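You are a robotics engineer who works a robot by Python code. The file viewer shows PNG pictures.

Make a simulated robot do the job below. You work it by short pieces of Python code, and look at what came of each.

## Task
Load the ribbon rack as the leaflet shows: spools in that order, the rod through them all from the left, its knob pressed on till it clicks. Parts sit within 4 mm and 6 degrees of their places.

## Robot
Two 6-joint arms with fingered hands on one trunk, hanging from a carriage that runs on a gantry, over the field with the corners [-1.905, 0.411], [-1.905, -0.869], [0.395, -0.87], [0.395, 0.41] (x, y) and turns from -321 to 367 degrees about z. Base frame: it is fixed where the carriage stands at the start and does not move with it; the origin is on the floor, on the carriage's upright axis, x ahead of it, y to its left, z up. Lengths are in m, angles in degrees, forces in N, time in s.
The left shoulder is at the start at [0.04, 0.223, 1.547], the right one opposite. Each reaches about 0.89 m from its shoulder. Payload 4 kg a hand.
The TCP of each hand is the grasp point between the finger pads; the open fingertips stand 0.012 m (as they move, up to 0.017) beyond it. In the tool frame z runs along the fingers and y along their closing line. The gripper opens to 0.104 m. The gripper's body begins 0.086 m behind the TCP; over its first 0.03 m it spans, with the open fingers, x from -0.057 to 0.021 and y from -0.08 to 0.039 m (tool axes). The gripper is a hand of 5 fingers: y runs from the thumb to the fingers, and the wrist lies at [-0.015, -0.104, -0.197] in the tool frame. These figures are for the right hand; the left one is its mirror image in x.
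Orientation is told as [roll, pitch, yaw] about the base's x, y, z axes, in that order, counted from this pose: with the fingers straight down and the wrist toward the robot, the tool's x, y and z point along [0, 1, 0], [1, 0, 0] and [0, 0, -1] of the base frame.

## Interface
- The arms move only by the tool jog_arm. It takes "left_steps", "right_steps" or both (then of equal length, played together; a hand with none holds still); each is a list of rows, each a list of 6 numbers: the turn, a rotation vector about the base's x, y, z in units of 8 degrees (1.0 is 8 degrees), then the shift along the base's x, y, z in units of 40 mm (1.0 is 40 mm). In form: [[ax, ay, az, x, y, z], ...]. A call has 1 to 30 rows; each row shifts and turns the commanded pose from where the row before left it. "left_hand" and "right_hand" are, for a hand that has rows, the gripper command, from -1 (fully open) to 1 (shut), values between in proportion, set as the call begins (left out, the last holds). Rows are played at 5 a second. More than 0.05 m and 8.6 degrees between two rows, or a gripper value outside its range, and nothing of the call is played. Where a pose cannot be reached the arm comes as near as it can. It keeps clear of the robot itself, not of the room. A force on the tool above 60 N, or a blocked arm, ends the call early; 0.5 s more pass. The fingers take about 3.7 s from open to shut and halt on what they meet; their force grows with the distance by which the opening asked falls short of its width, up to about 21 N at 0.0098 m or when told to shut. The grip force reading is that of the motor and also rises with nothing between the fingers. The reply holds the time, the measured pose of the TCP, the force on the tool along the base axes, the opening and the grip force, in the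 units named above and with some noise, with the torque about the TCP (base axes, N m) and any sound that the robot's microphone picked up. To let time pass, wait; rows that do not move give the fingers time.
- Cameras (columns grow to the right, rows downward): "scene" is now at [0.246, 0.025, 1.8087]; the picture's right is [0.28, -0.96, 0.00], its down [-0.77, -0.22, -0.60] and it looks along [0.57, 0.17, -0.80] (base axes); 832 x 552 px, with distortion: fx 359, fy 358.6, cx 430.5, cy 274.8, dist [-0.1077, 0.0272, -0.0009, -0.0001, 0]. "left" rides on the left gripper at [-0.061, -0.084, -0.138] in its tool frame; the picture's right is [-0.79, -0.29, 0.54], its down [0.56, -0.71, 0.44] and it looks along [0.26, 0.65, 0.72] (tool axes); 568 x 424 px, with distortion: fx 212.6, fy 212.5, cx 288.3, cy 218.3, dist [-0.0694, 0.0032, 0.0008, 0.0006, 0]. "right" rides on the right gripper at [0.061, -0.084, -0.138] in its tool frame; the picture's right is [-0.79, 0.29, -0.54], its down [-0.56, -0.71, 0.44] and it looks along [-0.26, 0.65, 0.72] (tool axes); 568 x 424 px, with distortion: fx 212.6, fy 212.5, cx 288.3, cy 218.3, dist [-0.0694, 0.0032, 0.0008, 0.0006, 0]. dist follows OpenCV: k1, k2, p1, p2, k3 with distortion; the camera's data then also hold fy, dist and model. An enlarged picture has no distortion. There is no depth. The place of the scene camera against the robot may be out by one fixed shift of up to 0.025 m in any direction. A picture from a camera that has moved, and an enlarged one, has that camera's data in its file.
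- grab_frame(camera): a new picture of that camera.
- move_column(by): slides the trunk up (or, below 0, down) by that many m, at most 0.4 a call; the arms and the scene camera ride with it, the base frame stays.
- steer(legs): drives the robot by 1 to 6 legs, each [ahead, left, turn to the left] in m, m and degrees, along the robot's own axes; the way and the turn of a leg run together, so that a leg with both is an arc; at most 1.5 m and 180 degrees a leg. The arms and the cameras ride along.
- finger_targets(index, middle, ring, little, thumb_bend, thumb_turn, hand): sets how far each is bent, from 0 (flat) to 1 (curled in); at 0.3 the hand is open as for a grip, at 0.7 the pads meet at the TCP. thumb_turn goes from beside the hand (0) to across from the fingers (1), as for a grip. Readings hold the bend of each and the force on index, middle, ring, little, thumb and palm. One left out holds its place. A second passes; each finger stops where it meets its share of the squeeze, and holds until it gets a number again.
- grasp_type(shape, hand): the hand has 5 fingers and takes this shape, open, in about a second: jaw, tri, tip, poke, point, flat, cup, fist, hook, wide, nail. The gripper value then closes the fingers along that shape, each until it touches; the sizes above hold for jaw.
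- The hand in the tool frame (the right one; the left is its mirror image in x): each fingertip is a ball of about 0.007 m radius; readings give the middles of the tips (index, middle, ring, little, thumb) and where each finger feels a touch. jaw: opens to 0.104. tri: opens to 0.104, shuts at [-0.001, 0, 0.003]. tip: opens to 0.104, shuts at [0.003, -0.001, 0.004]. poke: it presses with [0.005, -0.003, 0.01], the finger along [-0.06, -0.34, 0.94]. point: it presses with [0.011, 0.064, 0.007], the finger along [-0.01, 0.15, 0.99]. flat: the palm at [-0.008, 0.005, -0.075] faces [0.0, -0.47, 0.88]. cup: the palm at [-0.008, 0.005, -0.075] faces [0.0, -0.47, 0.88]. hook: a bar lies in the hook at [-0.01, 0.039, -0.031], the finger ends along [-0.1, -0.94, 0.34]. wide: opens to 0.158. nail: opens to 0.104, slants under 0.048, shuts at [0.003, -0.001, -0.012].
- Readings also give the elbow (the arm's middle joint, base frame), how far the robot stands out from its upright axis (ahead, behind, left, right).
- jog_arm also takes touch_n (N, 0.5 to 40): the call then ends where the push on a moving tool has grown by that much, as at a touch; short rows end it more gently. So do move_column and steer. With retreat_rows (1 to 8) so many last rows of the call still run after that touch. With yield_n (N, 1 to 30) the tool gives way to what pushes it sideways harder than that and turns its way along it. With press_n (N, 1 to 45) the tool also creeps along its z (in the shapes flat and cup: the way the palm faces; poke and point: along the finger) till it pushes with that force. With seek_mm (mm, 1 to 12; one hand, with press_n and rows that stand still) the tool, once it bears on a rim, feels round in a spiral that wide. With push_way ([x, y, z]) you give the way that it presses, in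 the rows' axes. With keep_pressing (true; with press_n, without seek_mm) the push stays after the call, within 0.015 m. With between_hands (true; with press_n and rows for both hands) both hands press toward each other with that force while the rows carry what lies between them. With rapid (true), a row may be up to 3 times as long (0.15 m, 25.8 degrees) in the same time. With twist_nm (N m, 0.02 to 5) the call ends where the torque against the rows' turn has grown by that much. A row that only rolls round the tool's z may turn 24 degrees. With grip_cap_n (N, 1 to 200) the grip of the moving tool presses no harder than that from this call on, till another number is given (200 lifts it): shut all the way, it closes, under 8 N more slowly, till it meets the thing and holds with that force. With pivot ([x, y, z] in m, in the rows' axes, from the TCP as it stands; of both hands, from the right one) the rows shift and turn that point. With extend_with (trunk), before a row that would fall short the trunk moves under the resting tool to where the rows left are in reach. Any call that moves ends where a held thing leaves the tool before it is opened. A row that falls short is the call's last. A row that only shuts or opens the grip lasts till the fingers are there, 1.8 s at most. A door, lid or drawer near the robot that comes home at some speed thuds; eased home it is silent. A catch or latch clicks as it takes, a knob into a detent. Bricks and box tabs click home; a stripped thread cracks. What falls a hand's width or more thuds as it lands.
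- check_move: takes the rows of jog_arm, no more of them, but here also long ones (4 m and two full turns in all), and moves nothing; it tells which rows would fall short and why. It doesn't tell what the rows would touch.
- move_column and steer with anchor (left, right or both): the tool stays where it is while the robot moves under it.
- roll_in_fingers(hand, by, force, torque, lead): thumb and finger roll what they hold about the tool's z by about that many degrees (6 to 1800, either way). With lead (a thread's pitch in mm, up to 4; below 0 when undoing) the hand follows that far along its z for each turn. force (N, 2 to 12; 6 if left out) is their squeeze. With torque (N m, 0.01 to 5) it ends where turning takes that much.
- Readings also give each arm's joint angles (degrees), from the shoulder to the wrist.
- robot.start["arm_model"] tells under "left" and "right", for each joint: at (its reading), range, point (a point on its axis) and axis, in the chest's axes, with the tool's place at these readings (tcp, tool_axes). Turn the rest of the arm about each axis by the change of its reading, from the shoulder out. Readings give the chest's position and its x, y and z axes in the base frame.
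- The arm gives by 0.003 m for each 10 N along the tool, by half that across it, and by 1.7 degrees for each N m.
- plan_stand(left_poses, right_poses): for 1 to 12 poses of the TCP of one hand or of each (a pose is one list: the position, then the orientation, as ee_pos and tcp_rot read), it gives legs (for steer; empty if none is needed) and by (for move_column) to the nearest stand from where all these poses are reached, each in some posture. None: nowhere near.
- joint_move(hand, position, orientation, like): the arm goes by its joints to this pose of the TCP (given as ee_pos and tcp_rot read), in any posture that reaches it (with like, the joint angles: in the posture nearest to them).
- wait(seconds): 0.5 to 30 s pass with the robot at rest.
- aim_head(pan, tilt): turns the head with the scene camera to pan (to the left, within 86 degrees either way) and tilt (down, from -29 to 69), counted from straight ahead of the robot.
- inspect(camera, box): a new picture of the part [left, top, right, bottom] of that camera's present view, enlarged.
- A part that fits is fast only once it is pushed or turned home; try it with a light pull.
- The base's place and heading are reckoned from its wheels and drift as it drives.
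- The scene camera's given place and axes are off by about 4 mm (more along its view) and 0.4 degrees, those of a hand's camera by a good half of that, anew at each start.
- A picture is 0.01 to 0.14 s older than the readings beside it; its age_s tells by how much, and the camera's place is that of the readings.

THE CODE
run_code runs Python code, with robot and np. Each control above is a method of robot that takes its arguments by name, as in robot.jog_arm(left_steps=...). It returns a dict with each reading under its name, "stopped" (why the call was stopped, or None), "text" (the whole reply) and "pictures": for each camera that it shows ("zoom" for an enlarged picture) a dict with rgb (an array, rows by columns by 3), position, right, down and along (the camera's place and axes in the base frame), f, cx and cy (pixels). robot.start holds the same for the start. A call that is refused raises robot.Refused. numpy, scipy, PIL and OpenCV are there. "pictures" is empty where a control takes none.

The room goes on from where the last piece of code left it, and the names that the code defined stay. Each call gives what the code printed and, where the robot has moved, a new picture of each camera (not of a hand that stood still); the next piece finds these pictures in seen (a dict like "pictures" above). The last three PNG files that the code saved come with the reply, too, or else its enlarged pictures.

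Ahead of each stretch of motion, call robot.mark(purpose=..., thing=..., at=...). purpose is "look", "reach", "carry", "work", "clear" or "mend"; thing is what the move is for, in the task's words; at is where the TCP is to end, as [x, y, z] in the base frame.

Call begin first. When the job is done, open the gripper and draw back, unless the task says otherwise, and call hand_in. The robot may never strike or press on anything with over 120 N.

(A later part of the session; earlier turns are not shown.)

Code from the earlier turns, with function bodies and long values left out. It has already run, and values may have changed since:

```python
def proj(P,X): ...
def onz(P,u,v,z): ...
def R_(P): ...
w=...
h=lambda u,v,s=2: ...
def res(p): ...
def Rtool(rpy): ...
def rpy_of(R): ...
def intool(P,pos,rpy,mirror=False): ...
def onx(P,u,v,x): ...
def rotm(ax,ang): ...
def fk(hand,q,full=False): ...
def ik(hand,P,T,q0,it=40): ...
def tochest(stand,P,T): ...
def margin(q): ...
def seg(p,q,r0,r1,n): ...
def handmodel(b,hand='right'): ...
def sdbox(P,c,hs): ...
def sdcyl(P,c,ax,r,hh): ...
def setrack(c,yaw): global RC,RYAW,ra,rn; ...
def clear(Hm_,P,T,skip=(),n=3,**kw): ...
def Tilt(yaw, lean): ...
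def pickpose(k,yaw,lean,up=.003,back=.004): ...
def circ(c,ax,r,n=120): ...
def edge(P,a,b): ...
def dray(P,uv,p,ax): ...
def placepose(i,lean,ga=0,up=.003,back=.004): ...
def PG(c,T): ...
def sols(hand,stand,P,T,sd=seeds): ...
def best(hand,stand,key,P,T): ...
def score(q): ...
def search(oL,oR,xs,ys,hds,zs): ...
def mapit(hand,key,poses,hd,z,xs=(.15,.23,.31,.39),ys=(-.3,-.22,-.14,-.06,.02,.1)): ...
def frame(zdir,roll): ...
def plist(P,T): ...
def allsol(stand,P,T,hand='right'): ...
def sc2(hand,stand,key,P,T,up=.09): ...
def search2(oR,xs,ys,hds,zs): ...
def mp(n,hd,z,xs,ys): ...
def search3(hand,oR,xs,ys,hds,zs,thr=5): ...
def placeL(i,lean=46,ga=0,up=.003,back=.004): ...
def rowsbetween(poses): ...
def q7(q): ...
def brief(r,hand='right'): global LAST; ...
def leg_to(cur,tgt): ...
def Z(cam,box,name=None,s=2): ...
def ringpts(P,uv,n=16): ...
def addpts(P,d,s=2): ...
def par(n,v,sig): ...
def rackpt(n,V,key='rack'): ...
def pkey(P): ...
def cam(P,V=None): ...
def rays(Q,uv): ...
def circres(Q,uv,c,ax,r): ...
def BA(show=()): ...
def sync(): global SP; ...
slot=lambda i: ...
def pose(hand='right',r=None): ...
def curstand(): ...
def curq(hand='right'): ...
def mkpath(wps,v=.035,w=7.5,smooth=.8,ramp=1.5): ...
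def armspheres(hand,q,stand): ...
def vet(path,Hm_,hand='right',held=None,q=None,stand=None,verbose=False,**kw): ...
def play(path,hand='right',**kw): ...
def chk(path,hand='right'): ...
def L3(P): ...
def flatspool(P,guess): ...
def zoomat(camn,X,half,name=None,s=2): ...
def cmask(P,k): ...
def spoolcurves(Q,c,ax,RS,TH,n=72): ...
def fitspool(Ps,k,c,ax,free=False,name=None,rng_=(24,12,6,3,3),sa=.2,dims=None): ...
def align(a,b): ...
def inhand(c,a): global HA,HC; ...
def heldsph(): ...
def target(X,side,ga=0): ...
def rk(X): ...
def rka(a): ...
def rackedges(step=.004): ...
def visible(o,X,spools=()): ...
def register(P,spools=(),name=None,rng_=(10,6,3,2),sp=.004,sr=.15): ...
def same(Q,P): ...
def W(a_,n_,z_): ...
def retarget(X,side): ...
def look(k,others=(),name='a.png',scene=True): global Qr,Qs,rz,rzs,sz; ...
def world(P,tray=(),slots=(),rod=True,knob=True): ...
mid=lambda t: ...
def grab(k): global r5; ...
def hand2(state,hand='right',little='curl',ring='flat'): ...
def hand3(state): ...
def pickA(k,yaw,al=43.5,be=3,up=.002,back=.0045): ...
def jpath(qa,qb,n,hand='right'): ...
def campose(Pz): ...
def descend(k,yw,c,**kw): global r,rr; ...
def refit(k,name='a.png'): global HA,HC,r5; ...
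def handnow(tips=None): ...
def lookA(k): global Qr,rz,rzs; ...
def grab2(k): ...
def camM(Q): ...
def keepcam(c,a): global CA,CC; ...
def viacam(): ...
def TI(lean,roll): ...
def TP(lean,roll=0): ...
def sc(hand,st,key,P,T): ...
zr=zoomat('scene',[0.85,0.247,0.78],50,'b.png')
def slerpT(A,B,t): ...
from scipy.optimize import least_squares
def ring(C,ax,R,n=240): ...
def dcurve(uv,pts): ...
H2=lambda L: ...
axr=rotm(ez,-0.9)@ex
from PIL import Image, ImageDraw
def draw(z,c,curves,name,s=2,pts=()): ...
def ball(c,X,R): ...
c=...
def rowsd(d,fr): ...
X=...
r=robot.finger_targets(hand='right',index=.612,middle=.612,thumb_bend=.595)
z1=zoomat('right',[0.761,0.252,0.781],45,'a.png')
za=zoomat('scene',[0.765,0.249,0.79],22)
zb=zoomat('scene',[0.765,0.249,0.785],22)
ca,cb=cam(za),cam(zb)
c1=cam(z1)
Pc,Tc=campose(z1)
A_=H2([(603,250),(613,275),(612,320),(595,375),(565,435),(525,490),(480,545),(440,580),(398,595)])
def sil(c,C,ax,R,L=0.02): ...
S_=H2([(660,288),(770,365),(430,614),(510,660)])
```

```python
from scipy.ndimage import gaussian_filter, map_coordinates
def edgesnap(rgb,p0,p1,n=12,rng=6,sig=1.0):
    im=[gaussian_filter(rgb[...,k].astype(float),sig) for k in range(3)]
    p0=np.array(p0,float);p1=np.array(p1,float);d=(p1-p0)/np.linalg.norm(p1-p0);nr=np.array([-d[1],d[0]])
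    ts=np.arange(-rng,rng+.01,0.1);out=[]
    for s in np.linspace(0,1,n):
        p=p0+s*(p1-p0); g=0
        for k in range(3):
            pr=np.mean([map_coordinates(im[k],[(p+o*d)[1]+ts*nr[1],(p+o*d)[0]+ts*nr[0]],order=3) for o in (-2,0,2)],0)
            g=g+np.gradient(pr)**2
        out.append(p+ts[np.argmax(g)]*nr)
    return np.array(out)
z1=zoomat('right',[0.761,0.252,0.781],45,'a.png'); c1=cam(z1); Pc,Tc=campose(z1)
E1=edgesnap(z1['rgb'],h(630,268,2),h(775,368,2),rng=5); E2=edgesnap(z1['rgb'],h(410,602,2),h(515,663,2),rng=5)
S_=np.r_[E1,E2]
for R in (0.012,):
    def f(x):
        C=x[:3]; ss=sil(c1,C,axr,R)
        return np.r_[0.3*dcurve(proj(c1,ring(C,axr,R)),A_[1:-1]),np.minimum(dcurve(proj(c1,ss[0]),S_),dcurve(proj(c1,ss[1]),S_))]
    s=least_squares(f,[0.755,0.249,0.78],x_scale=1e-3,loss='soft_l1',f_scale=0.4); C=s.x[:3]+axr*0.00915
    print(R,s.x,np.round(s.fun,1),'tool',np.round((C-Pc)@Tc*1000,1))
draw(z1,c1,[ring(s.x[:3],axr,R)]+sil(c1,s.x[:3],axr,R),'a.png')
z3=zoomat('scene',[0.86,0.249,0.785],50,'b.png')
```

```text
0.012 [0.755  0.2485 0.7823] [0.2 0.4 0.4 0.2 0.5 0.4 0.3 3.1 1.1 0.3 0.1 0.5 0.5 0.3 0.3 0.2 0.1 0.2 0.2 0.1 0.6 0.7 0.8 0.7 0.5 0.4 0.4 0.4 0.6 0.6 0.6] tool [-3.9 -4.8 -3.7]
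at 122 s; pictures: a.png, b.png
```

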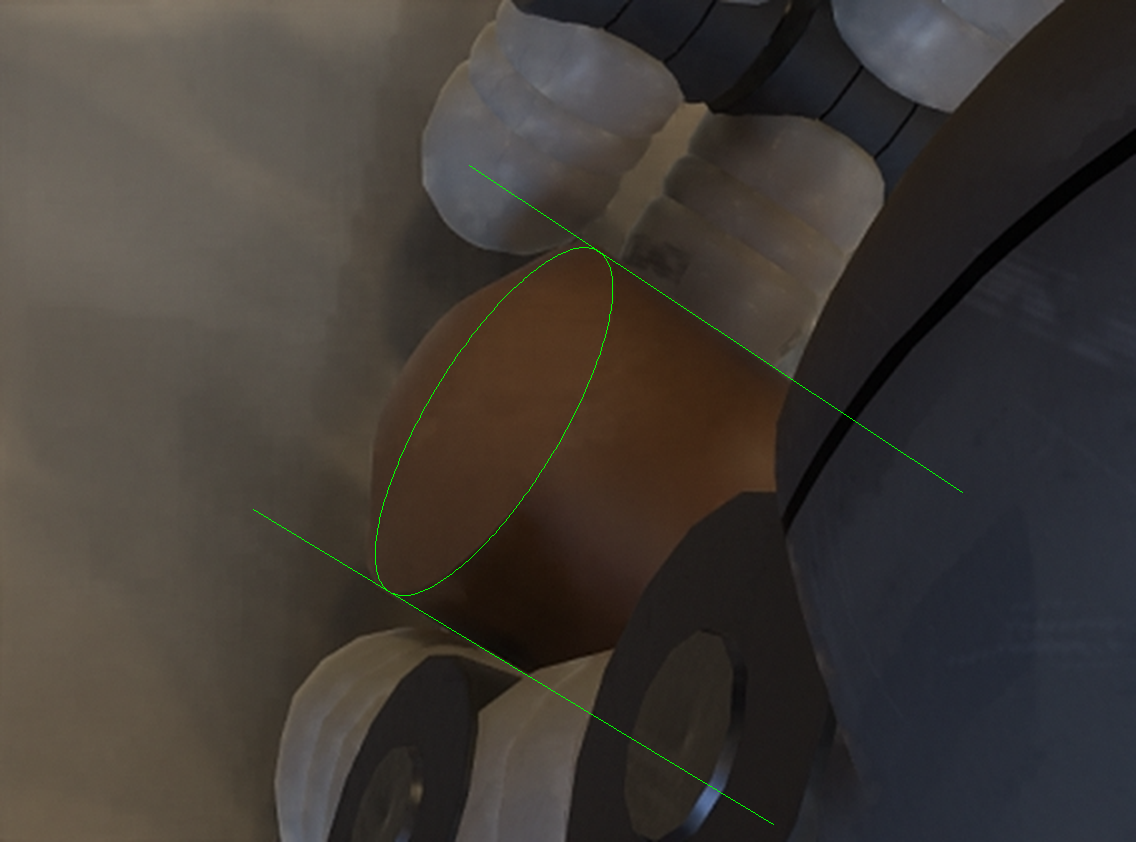

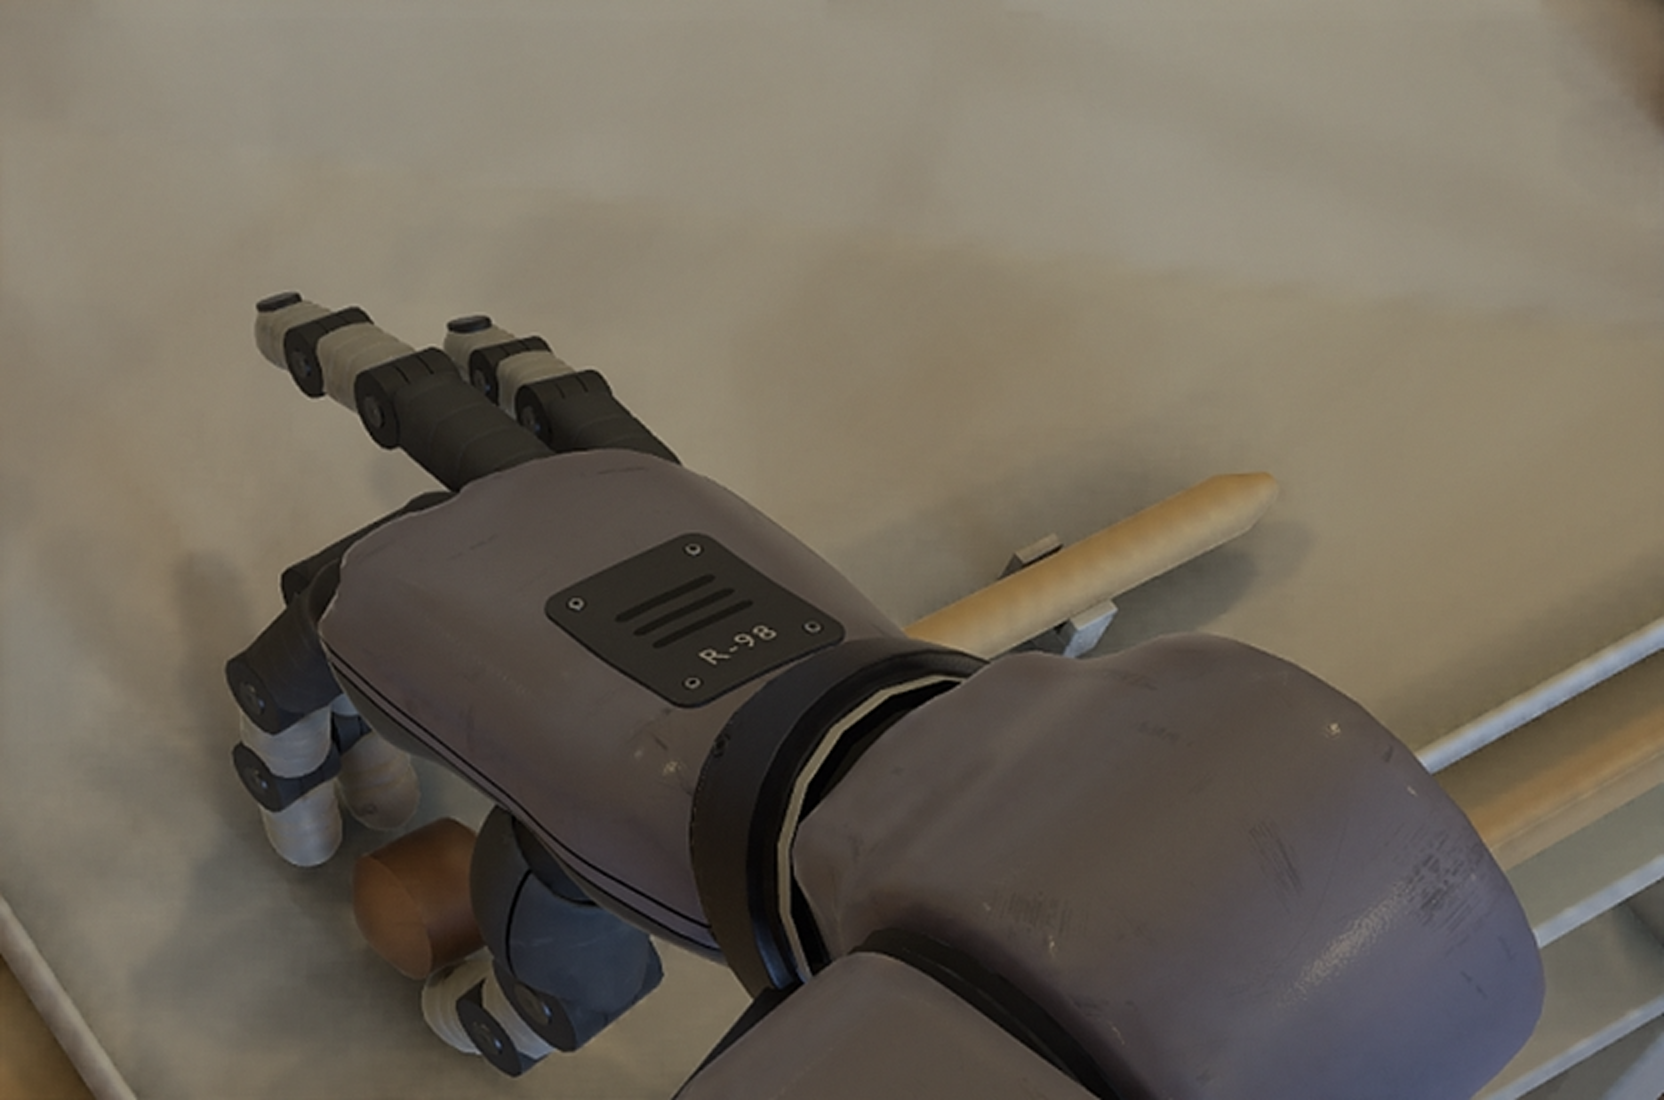

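```python
r=robot.wait(seconds=0.6); brief(r,'right'); print(r['right_fingertips'],r['right_gripper_force'])
z1=zoomat('right',[0.761,0.252,0.781],45,'a.png')
z3=zoomat('scene',[0.86,0.249,0.785],50,'b.png')
```

```text
stopped: None t 122.5
   ee_pos [0.76, 0.2538, 0.7785]
   tcp_rot [-0.2, -3.2, 89.0]
   force [0.8, 0.1, -0.2]
   moment [0.01, -0.04, 0.03]
   grip_width 0.0276
   bend [0.61, 0.61, 0.0, 0.0, 0.49, 1.0]
   finger forces [0.1, 0.0, 0.0, 0.0, 0.1, 0.0]
   joint angles [-9.4, 28.6, 0.0, 71.2, 22.6, -24.6, 12.3]
   base [0.344, -0.2546, 104.3] [0.346, -0.2556, 1.4205]
   > left_mean force: [0.04, 0.4, -0.15]
   > right_mean force: [0.27, -0.27, -0.35]
[[0.0068, 0.0189, 0.0035], [-0.0105, 0.0195, 0.0045], [-0.0346, 0.098, -0.0244], [-0.0591, 0.075, -0.0359], [-0.0003, -0.0232, 0.0029]] 0.1
at 123 s; pictures: scene, a.png, b.png
```

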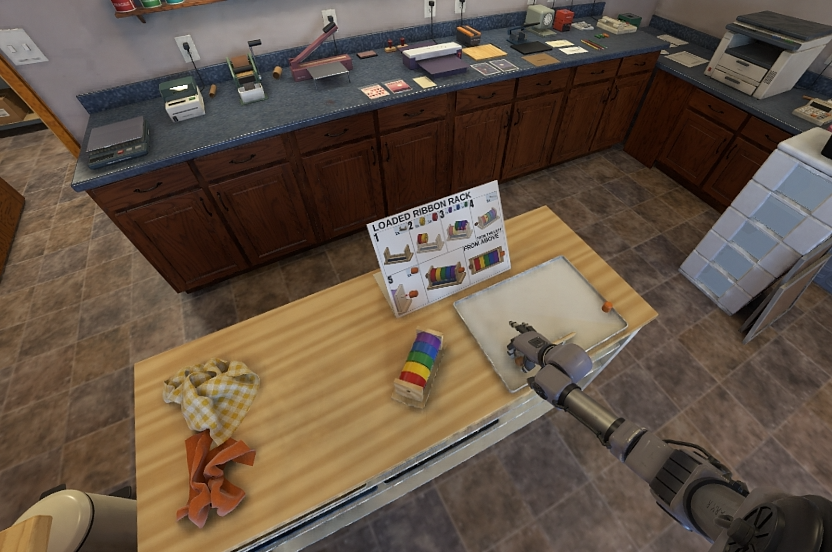

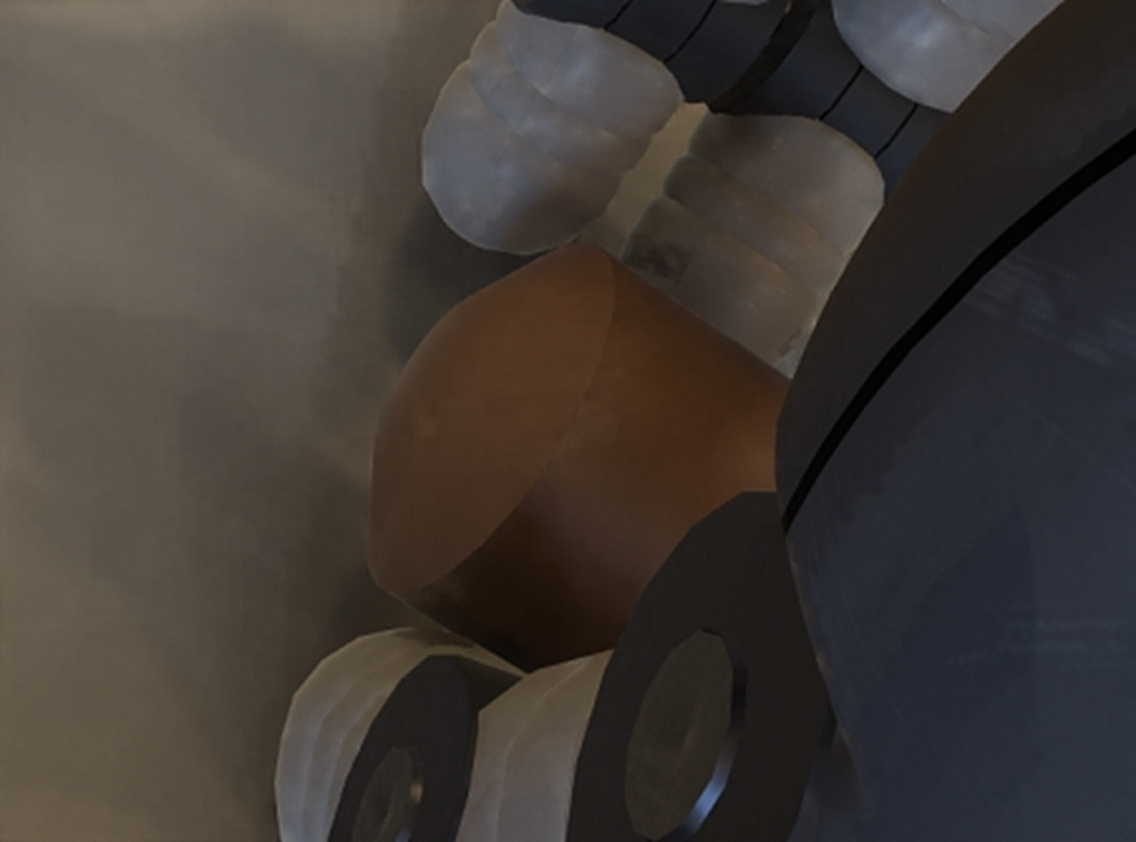

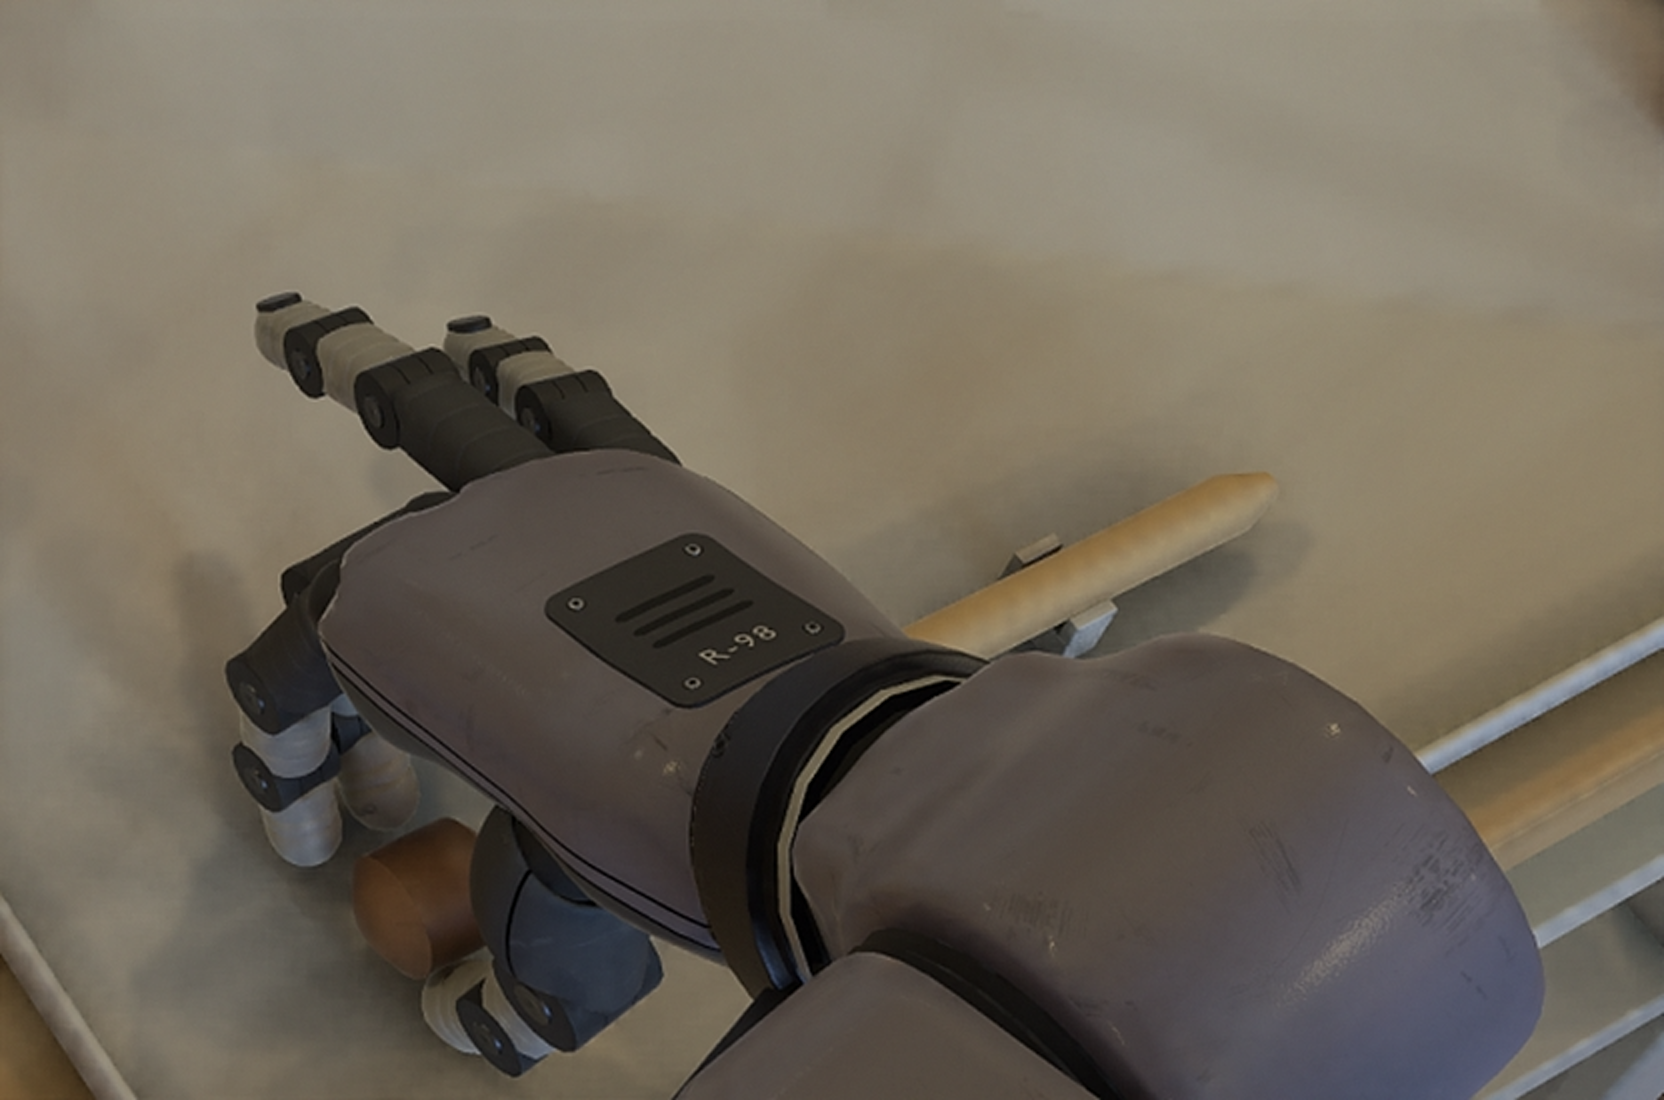

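```python
import cv2
def nrm(z,u,v): return np.array([(u-z['cx'])/z['f'],(v-z['cy'])/z['f']])
def warp(zsrc,zdst):
    s=zdst['f']/zsrc['f']; M=np.array([[s,0,zdst['cx']-s*zsrc['cx']],[0,s,zdst['cy']-s*zsrc['cy']]])
    return cv2.warpAffine(zsrc['rgb'],M,zdst['rgb'].shape[1::-1],flags=cv2.INTER_CUBIC)
print(zr['f'],z3['f'],LAST['right_touch'])
w=warp(zr,z3)
g=lambda a:a.astype(float).mean(2)
im=np.stack([g(w),g(z3['rgb']),g(z3['rgb'])],-1)*1.6
Image.fromarray(np.clip(im,0,255).astype('uint8')).resize((1664,1104),Image.LANCZOS).save('a.png')
c=cam(z3); X=np.array([0.755,0.25,0.78])
print([np.round(2*(proj(c,X+e*0.001)-proj(c,X))[0],2) for e in np.eye(3)])
```

```text
Traceback (most recent call last):
  File "code102", line 6, in <module>
    print(zr['f'],z3['f'],LAST['right_touch'])
                          ~~~~^^^^^^^^^^^^^^^
KeyError: 'right_touch'
at 123 s; pictures: none, as the robot has not moved
```

```python
print(zr['f'],z3['f'])
w=warp(zr,z3)
g=lambda a:a.astype(float).mean(2)
im=np.stack([g(w),g(z3['rgb']),g(z3['rgb'])],-1)*1.6
Image.fromarray(np.clip(im,0,255).astype('uint8')).resize((1664,1104),Image.LANCZOS).save('a.png')
c=cam(z3); X=np.array([0.755,0.25,0.78])
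print([np.round(2*(proj(c,X+e*0.001)-proj(c,X))[0],2) for e in np.eye(3)])
```

```text
2625.5 2625.5
[array([ 4.4 , -2.32]), array([-3.21, -4.48]), array([ 1.05, -2.31])]
at 123 s; pictures: a.png
```

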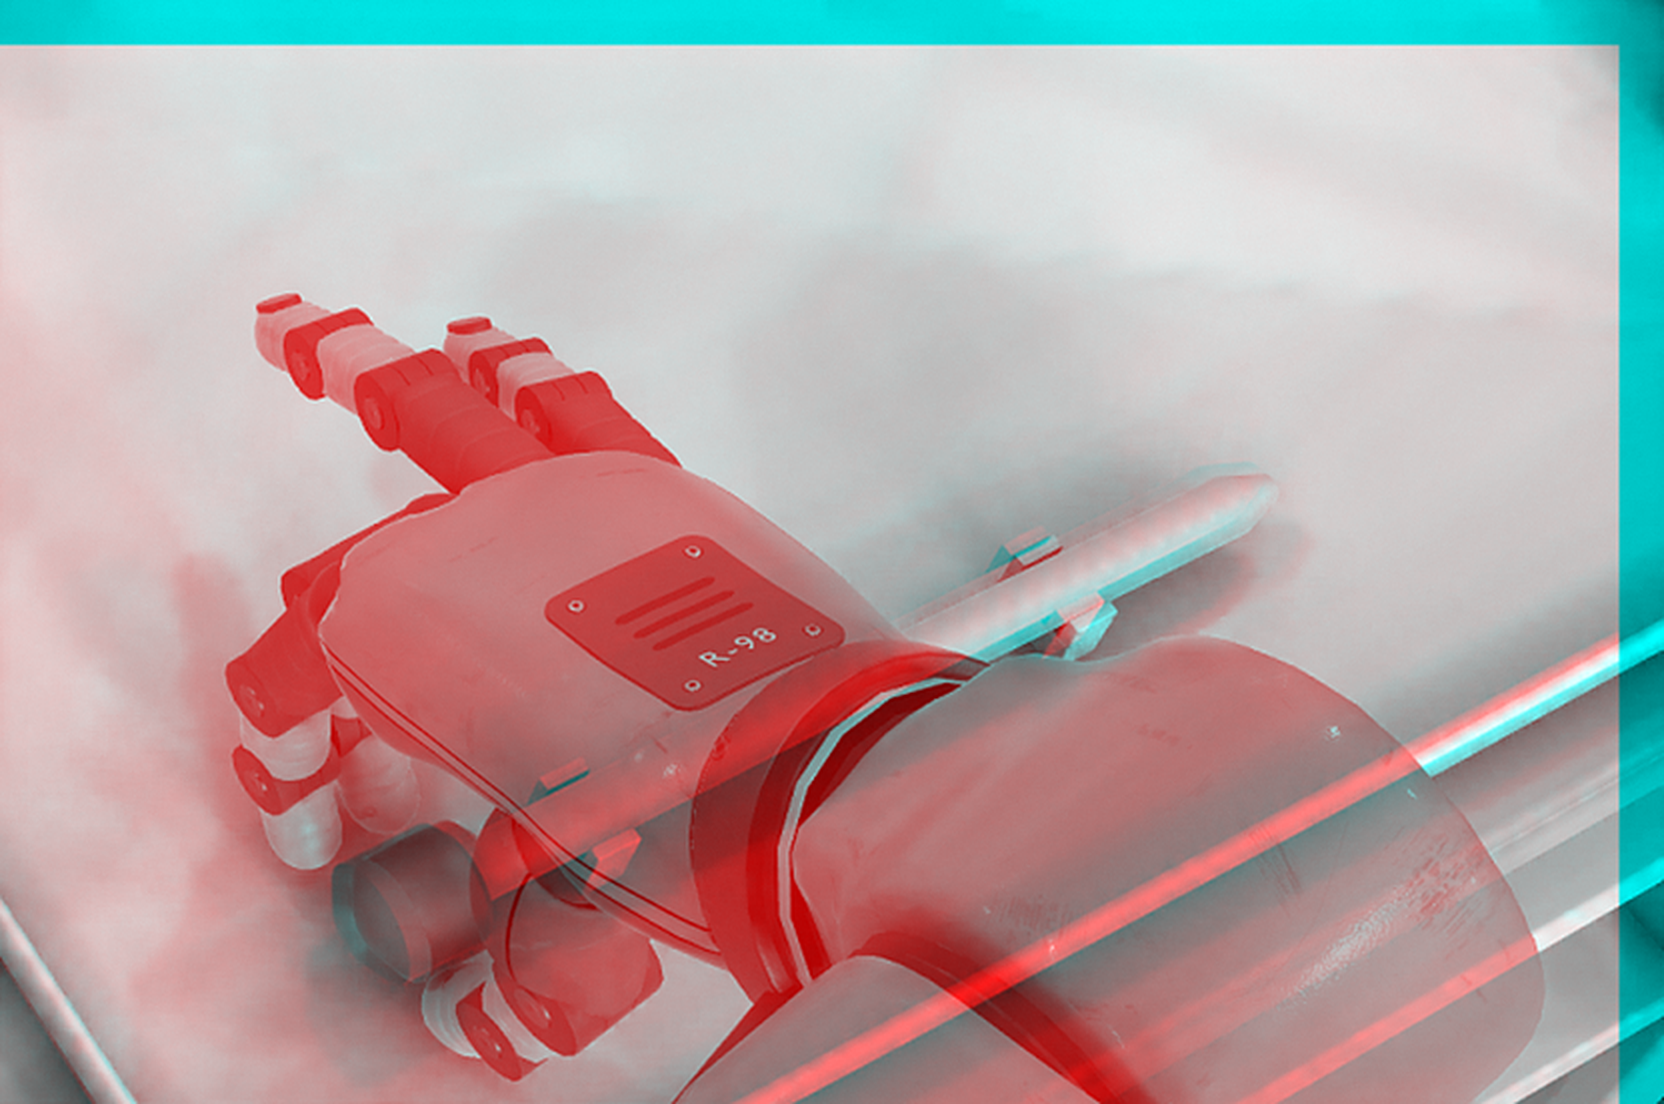

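```python
r=robot.jog_arm(right_steps=[[0,0,0,0.0006/0.04,-0.002/0.04,0],[0,0,0,0.0007/0.04,0,0.0025/0.04],[0]*6]); brief(r,'right')
z1=zoomat('right',[0.761,0.252,0.781],45,'a.png'); print(campose(z1)[0])
z3=zoomat('scene',[0.765,0.249,0.785],22,'b.png')
```

```text
stopped: None t 123.2
   ee_pos [0.7619, 0.2522, 0.7809]
   tcp_rot [-0.2, -3.2, 88.9]
   force [0.3, -0.6, 0.4]
   moment [0.01, -0.06, -0.01]
   grip_width 0.0276
   bend [0.61, 0.61, 0.0, 0.0, 0.48, 1.0]
   finger forces [0.0, 0.0, 0.0, 0.0, 0.3, 0.1]
   joint angles [-10.0, 29.0, 0.0, 72.1, 22.4, -24.8, 13.0]
   base [0.344, -0.2546, 104.3] [0.346, -0.2556, 1.4205]
   > right_touch: [-, -, -, -, [0.0002, -0.0148, 0.0001]]
   > right joints allow a turn about the tool's z of: [140.0, -70.0]
[0.7599 0.2522 0.7812]
at 123 s; pictures: scene, a.png, b.png
```

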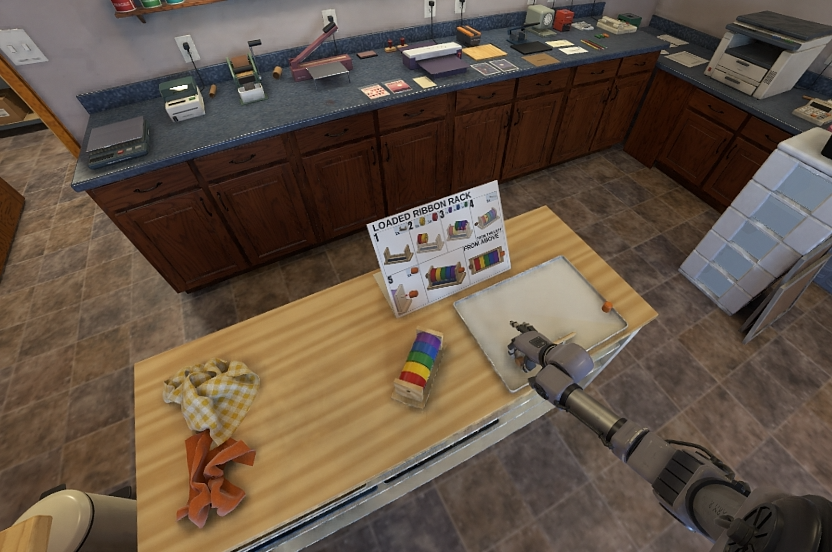

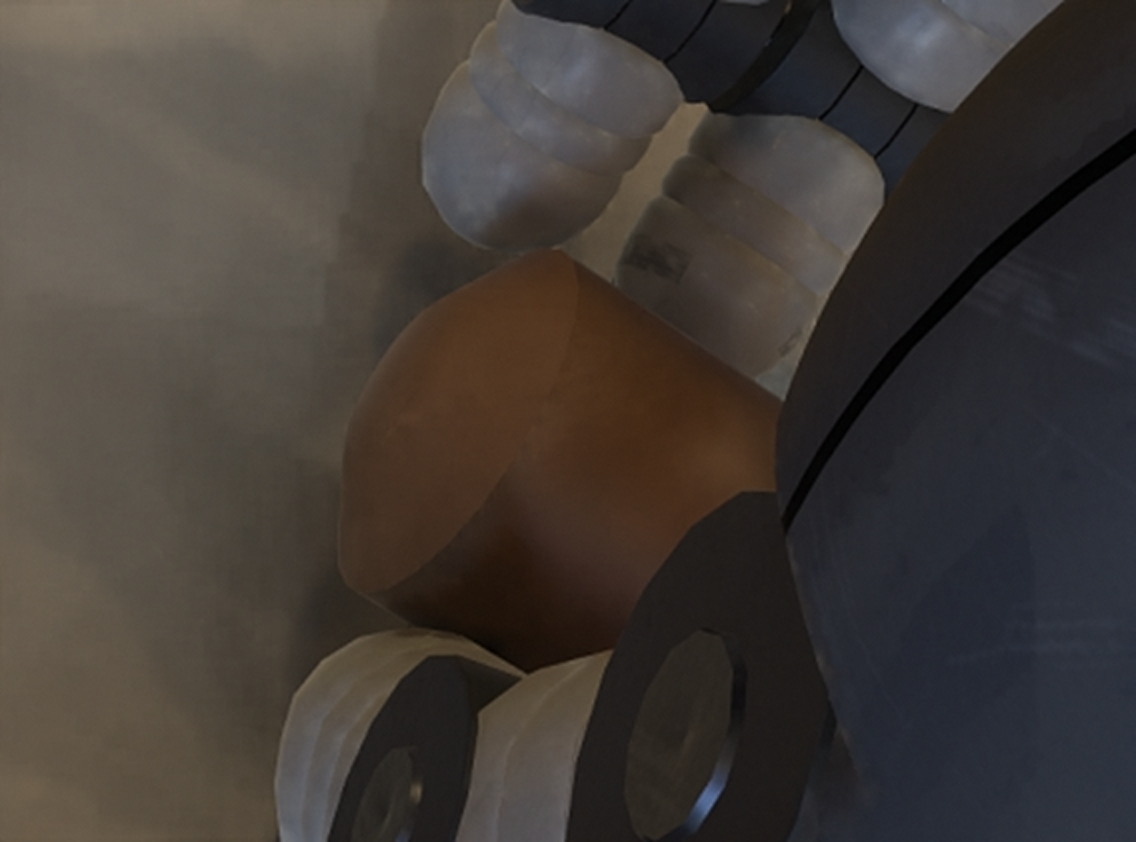

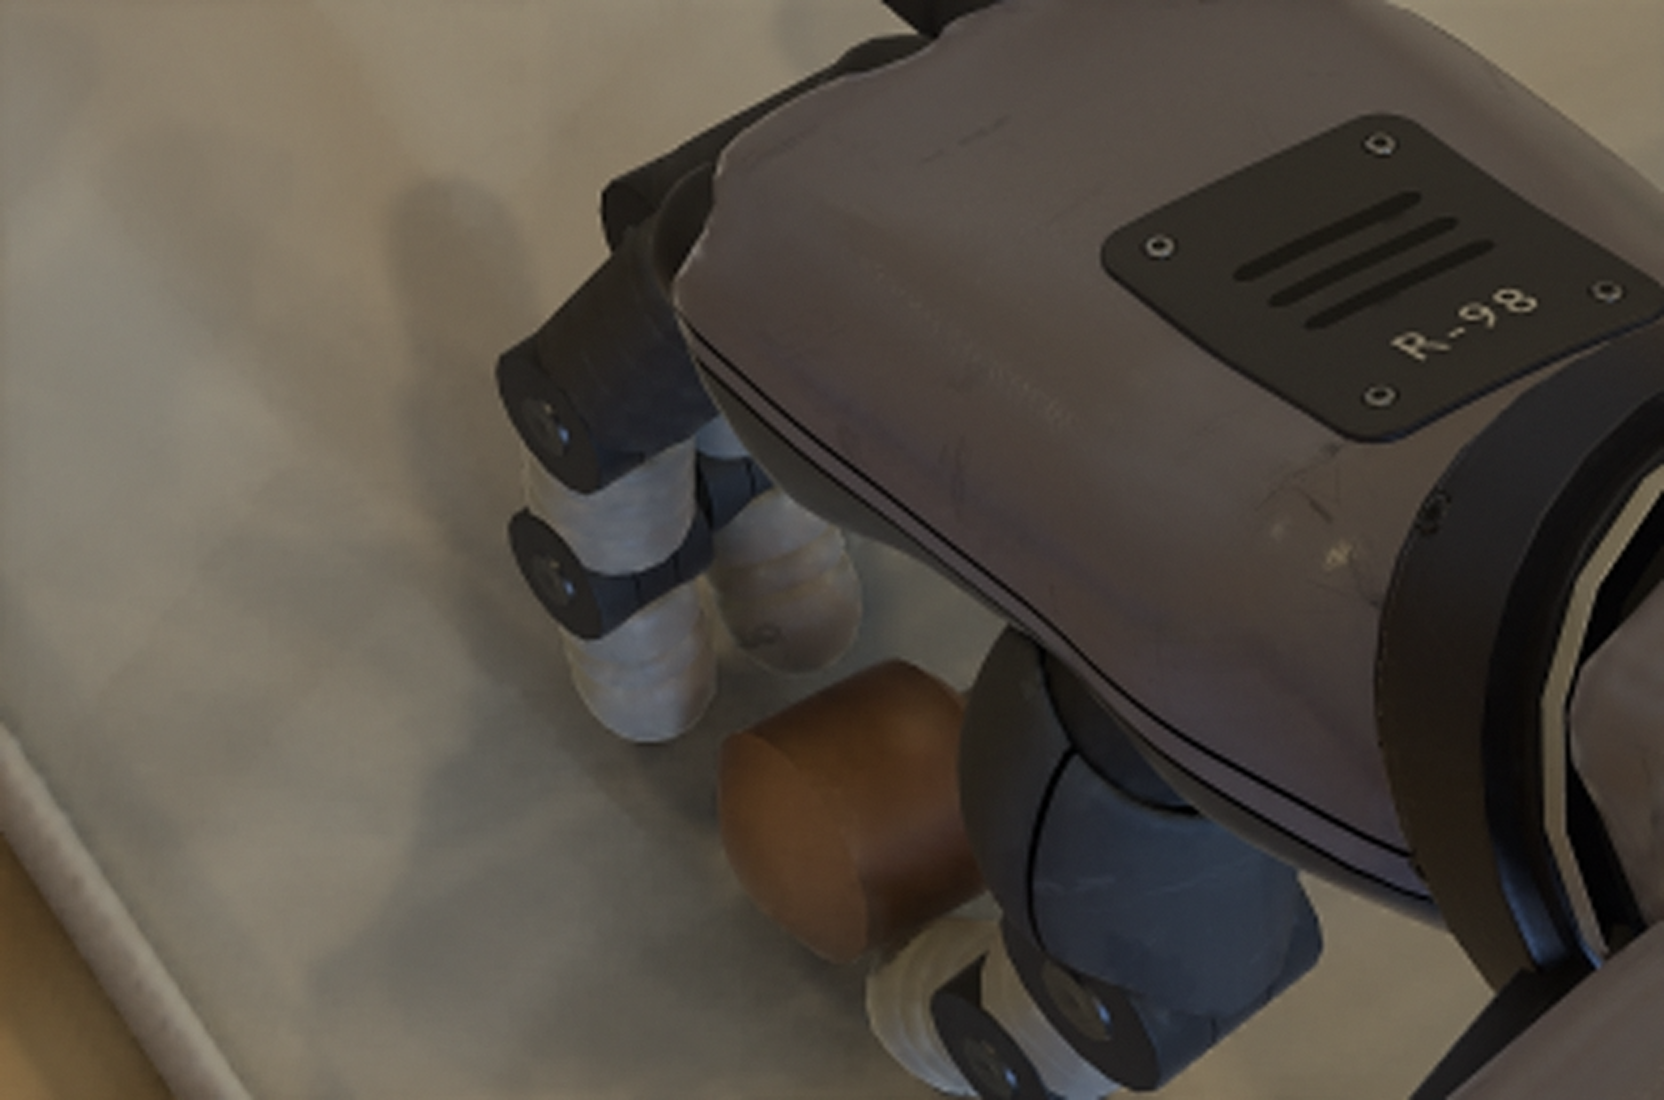

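```python
def fithead(z,Apts,top,bot,R=0.012,ax=None,name='a.png'):
    c=cam(z); Pc,Tc=campose(z); ax=axr if ax is None else ax
    S_=np.r_[edgesnap(z['rgb'],h(*top[0],2),h(*top[1],2),rng=4),edgesnap(z['rgb'],h(*bot[0],2),h(*bot[1],2),rng=4)]
    A_=H2(Apts)
    def f(x):
        ss=sil(c,x,ax,R)
        return np.r_[0.3*dcurve(proj(c,ring(x,ax,R)),A_),np.minimum(dcurve(proj(c,ss[0]),S_),dcurve(proj(c,ss[1]),S_))]
    s=least_squares(f,Pc-ax*0.008,x_scale=1e-3,loss='soft_l1',f_scale=0.4); C=s.x+ax*0.00915
    print(s.x,np.round(s.fun,1),'tool',np.round((C-Pc)@Tc*1000,1))
    draw(z,c,[ring(s.x,ax,R)]+sil(c,s.x,ax,R),name)
    return (C-Pc)@Tc
fithead(z1,[(577,280),(575,320),(560,375),(535,425),(497,480),(455,535),(405,580)],[(600,280),(770,392)],[(372,601),(402,619)])
print(LAST['right_fingertips'])
z2=zoomat('right',[0.92,0.246,0.78],50,'c.png')
```

```text
[0.754  0.2481 0.7807] [0.2 0.2 0.5 0.2 0.4 0.4 0.3 1.7 1.4 0.4 0.2 0.2 0.4 0.6 0.4 0.4 0.1 0.1 0.1 1.6 1.6 1.7 0.8 0.6 0.4 0.2 0.1 0.  0.1 0.1 0.1] tool [-3.3 -4.1  0.3]
[[0.0068, 0.0189, 0.0035], [-0.0105, 0.0195, 0.0045], [-0.0346, 0.098, -0.0244], [-0.0591, 0.075, -0.0359], [-0.0003, -0.0232, 0.0029]]
at 123 s; pictures: a.png, c.png
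```

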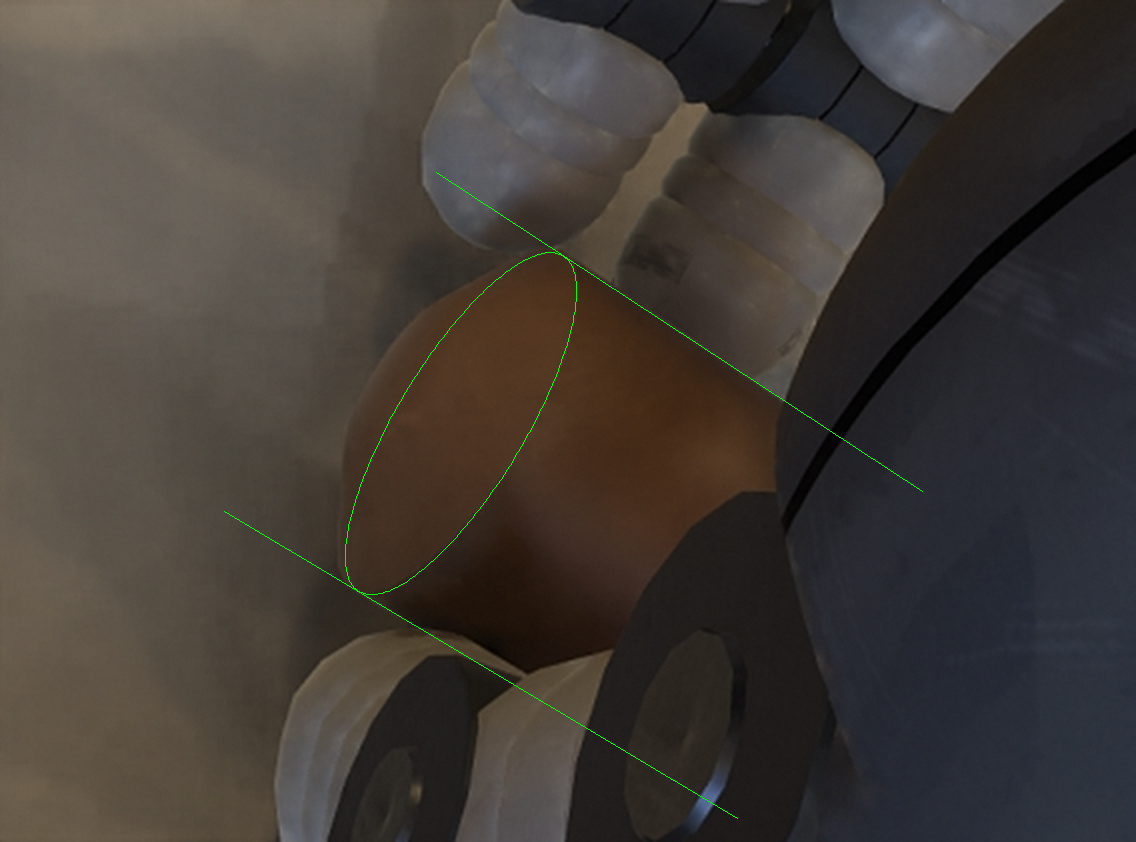

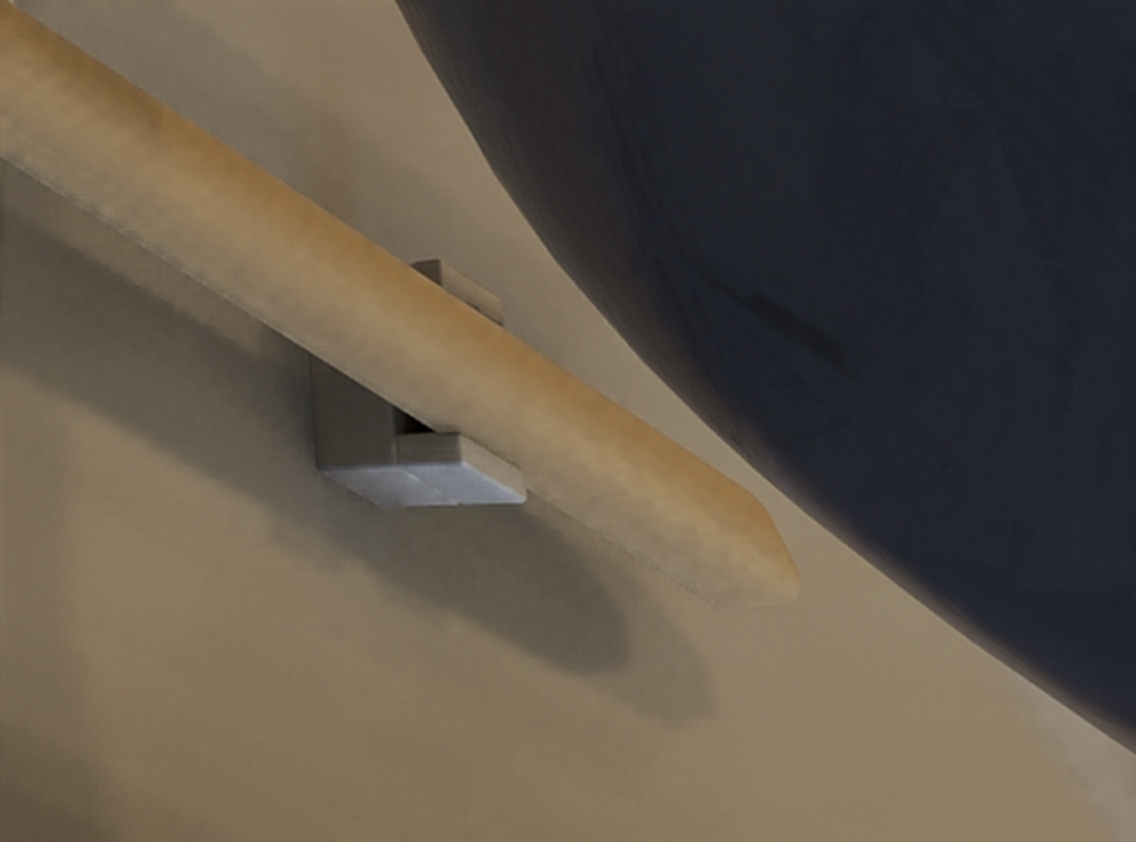

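```python
r=robot.jog_arm(right_steps=[[0,0,0,0,-0.0025/0.04,0],[0,0,0,0.0015/0.04,0,0],[0]*6]); brief(r,'right')
z1=zoomat('right',[0.761,0.252,0.781],45,'a.png'); print(campose(z1)[0])
z3=zoomat('scene',[0.765,0.249,0.785],22,'b.png')
z2=zoomat('right',[0.92,0.246,0.78],50,'c.png')
```

```text
stopped: None t 124.0
   ee_pos [0.7612, 0.2499, 0.7839]
   tcp_rot [-0.2, -3.2, 89.0]
   force [0.0, 0.8, -0.6]
   moment [-0.01, 0.01, 0.0]
   grip_width 0.0275
   bend [0.61, 0.61, 0.0, 0.0, 0.48, 1.0]
   finger forces [0.0, 0.0, 0.0, 0.0, 0.0, 0.0]
   joint angles [-10.8, 29.1, 0.0, 72.9, 21.9, -24.8, 13.8]
   base [0.344, -0.2546, 104.3] [0.346, -0.2556, 1.4205]
   > right joints allow a turn about the tool's z of: [140.0, -70.0]
[0.7606 0.2469 0.7832]
at 124 s; pictures: scene, right, a.png, b.png, c.png
```

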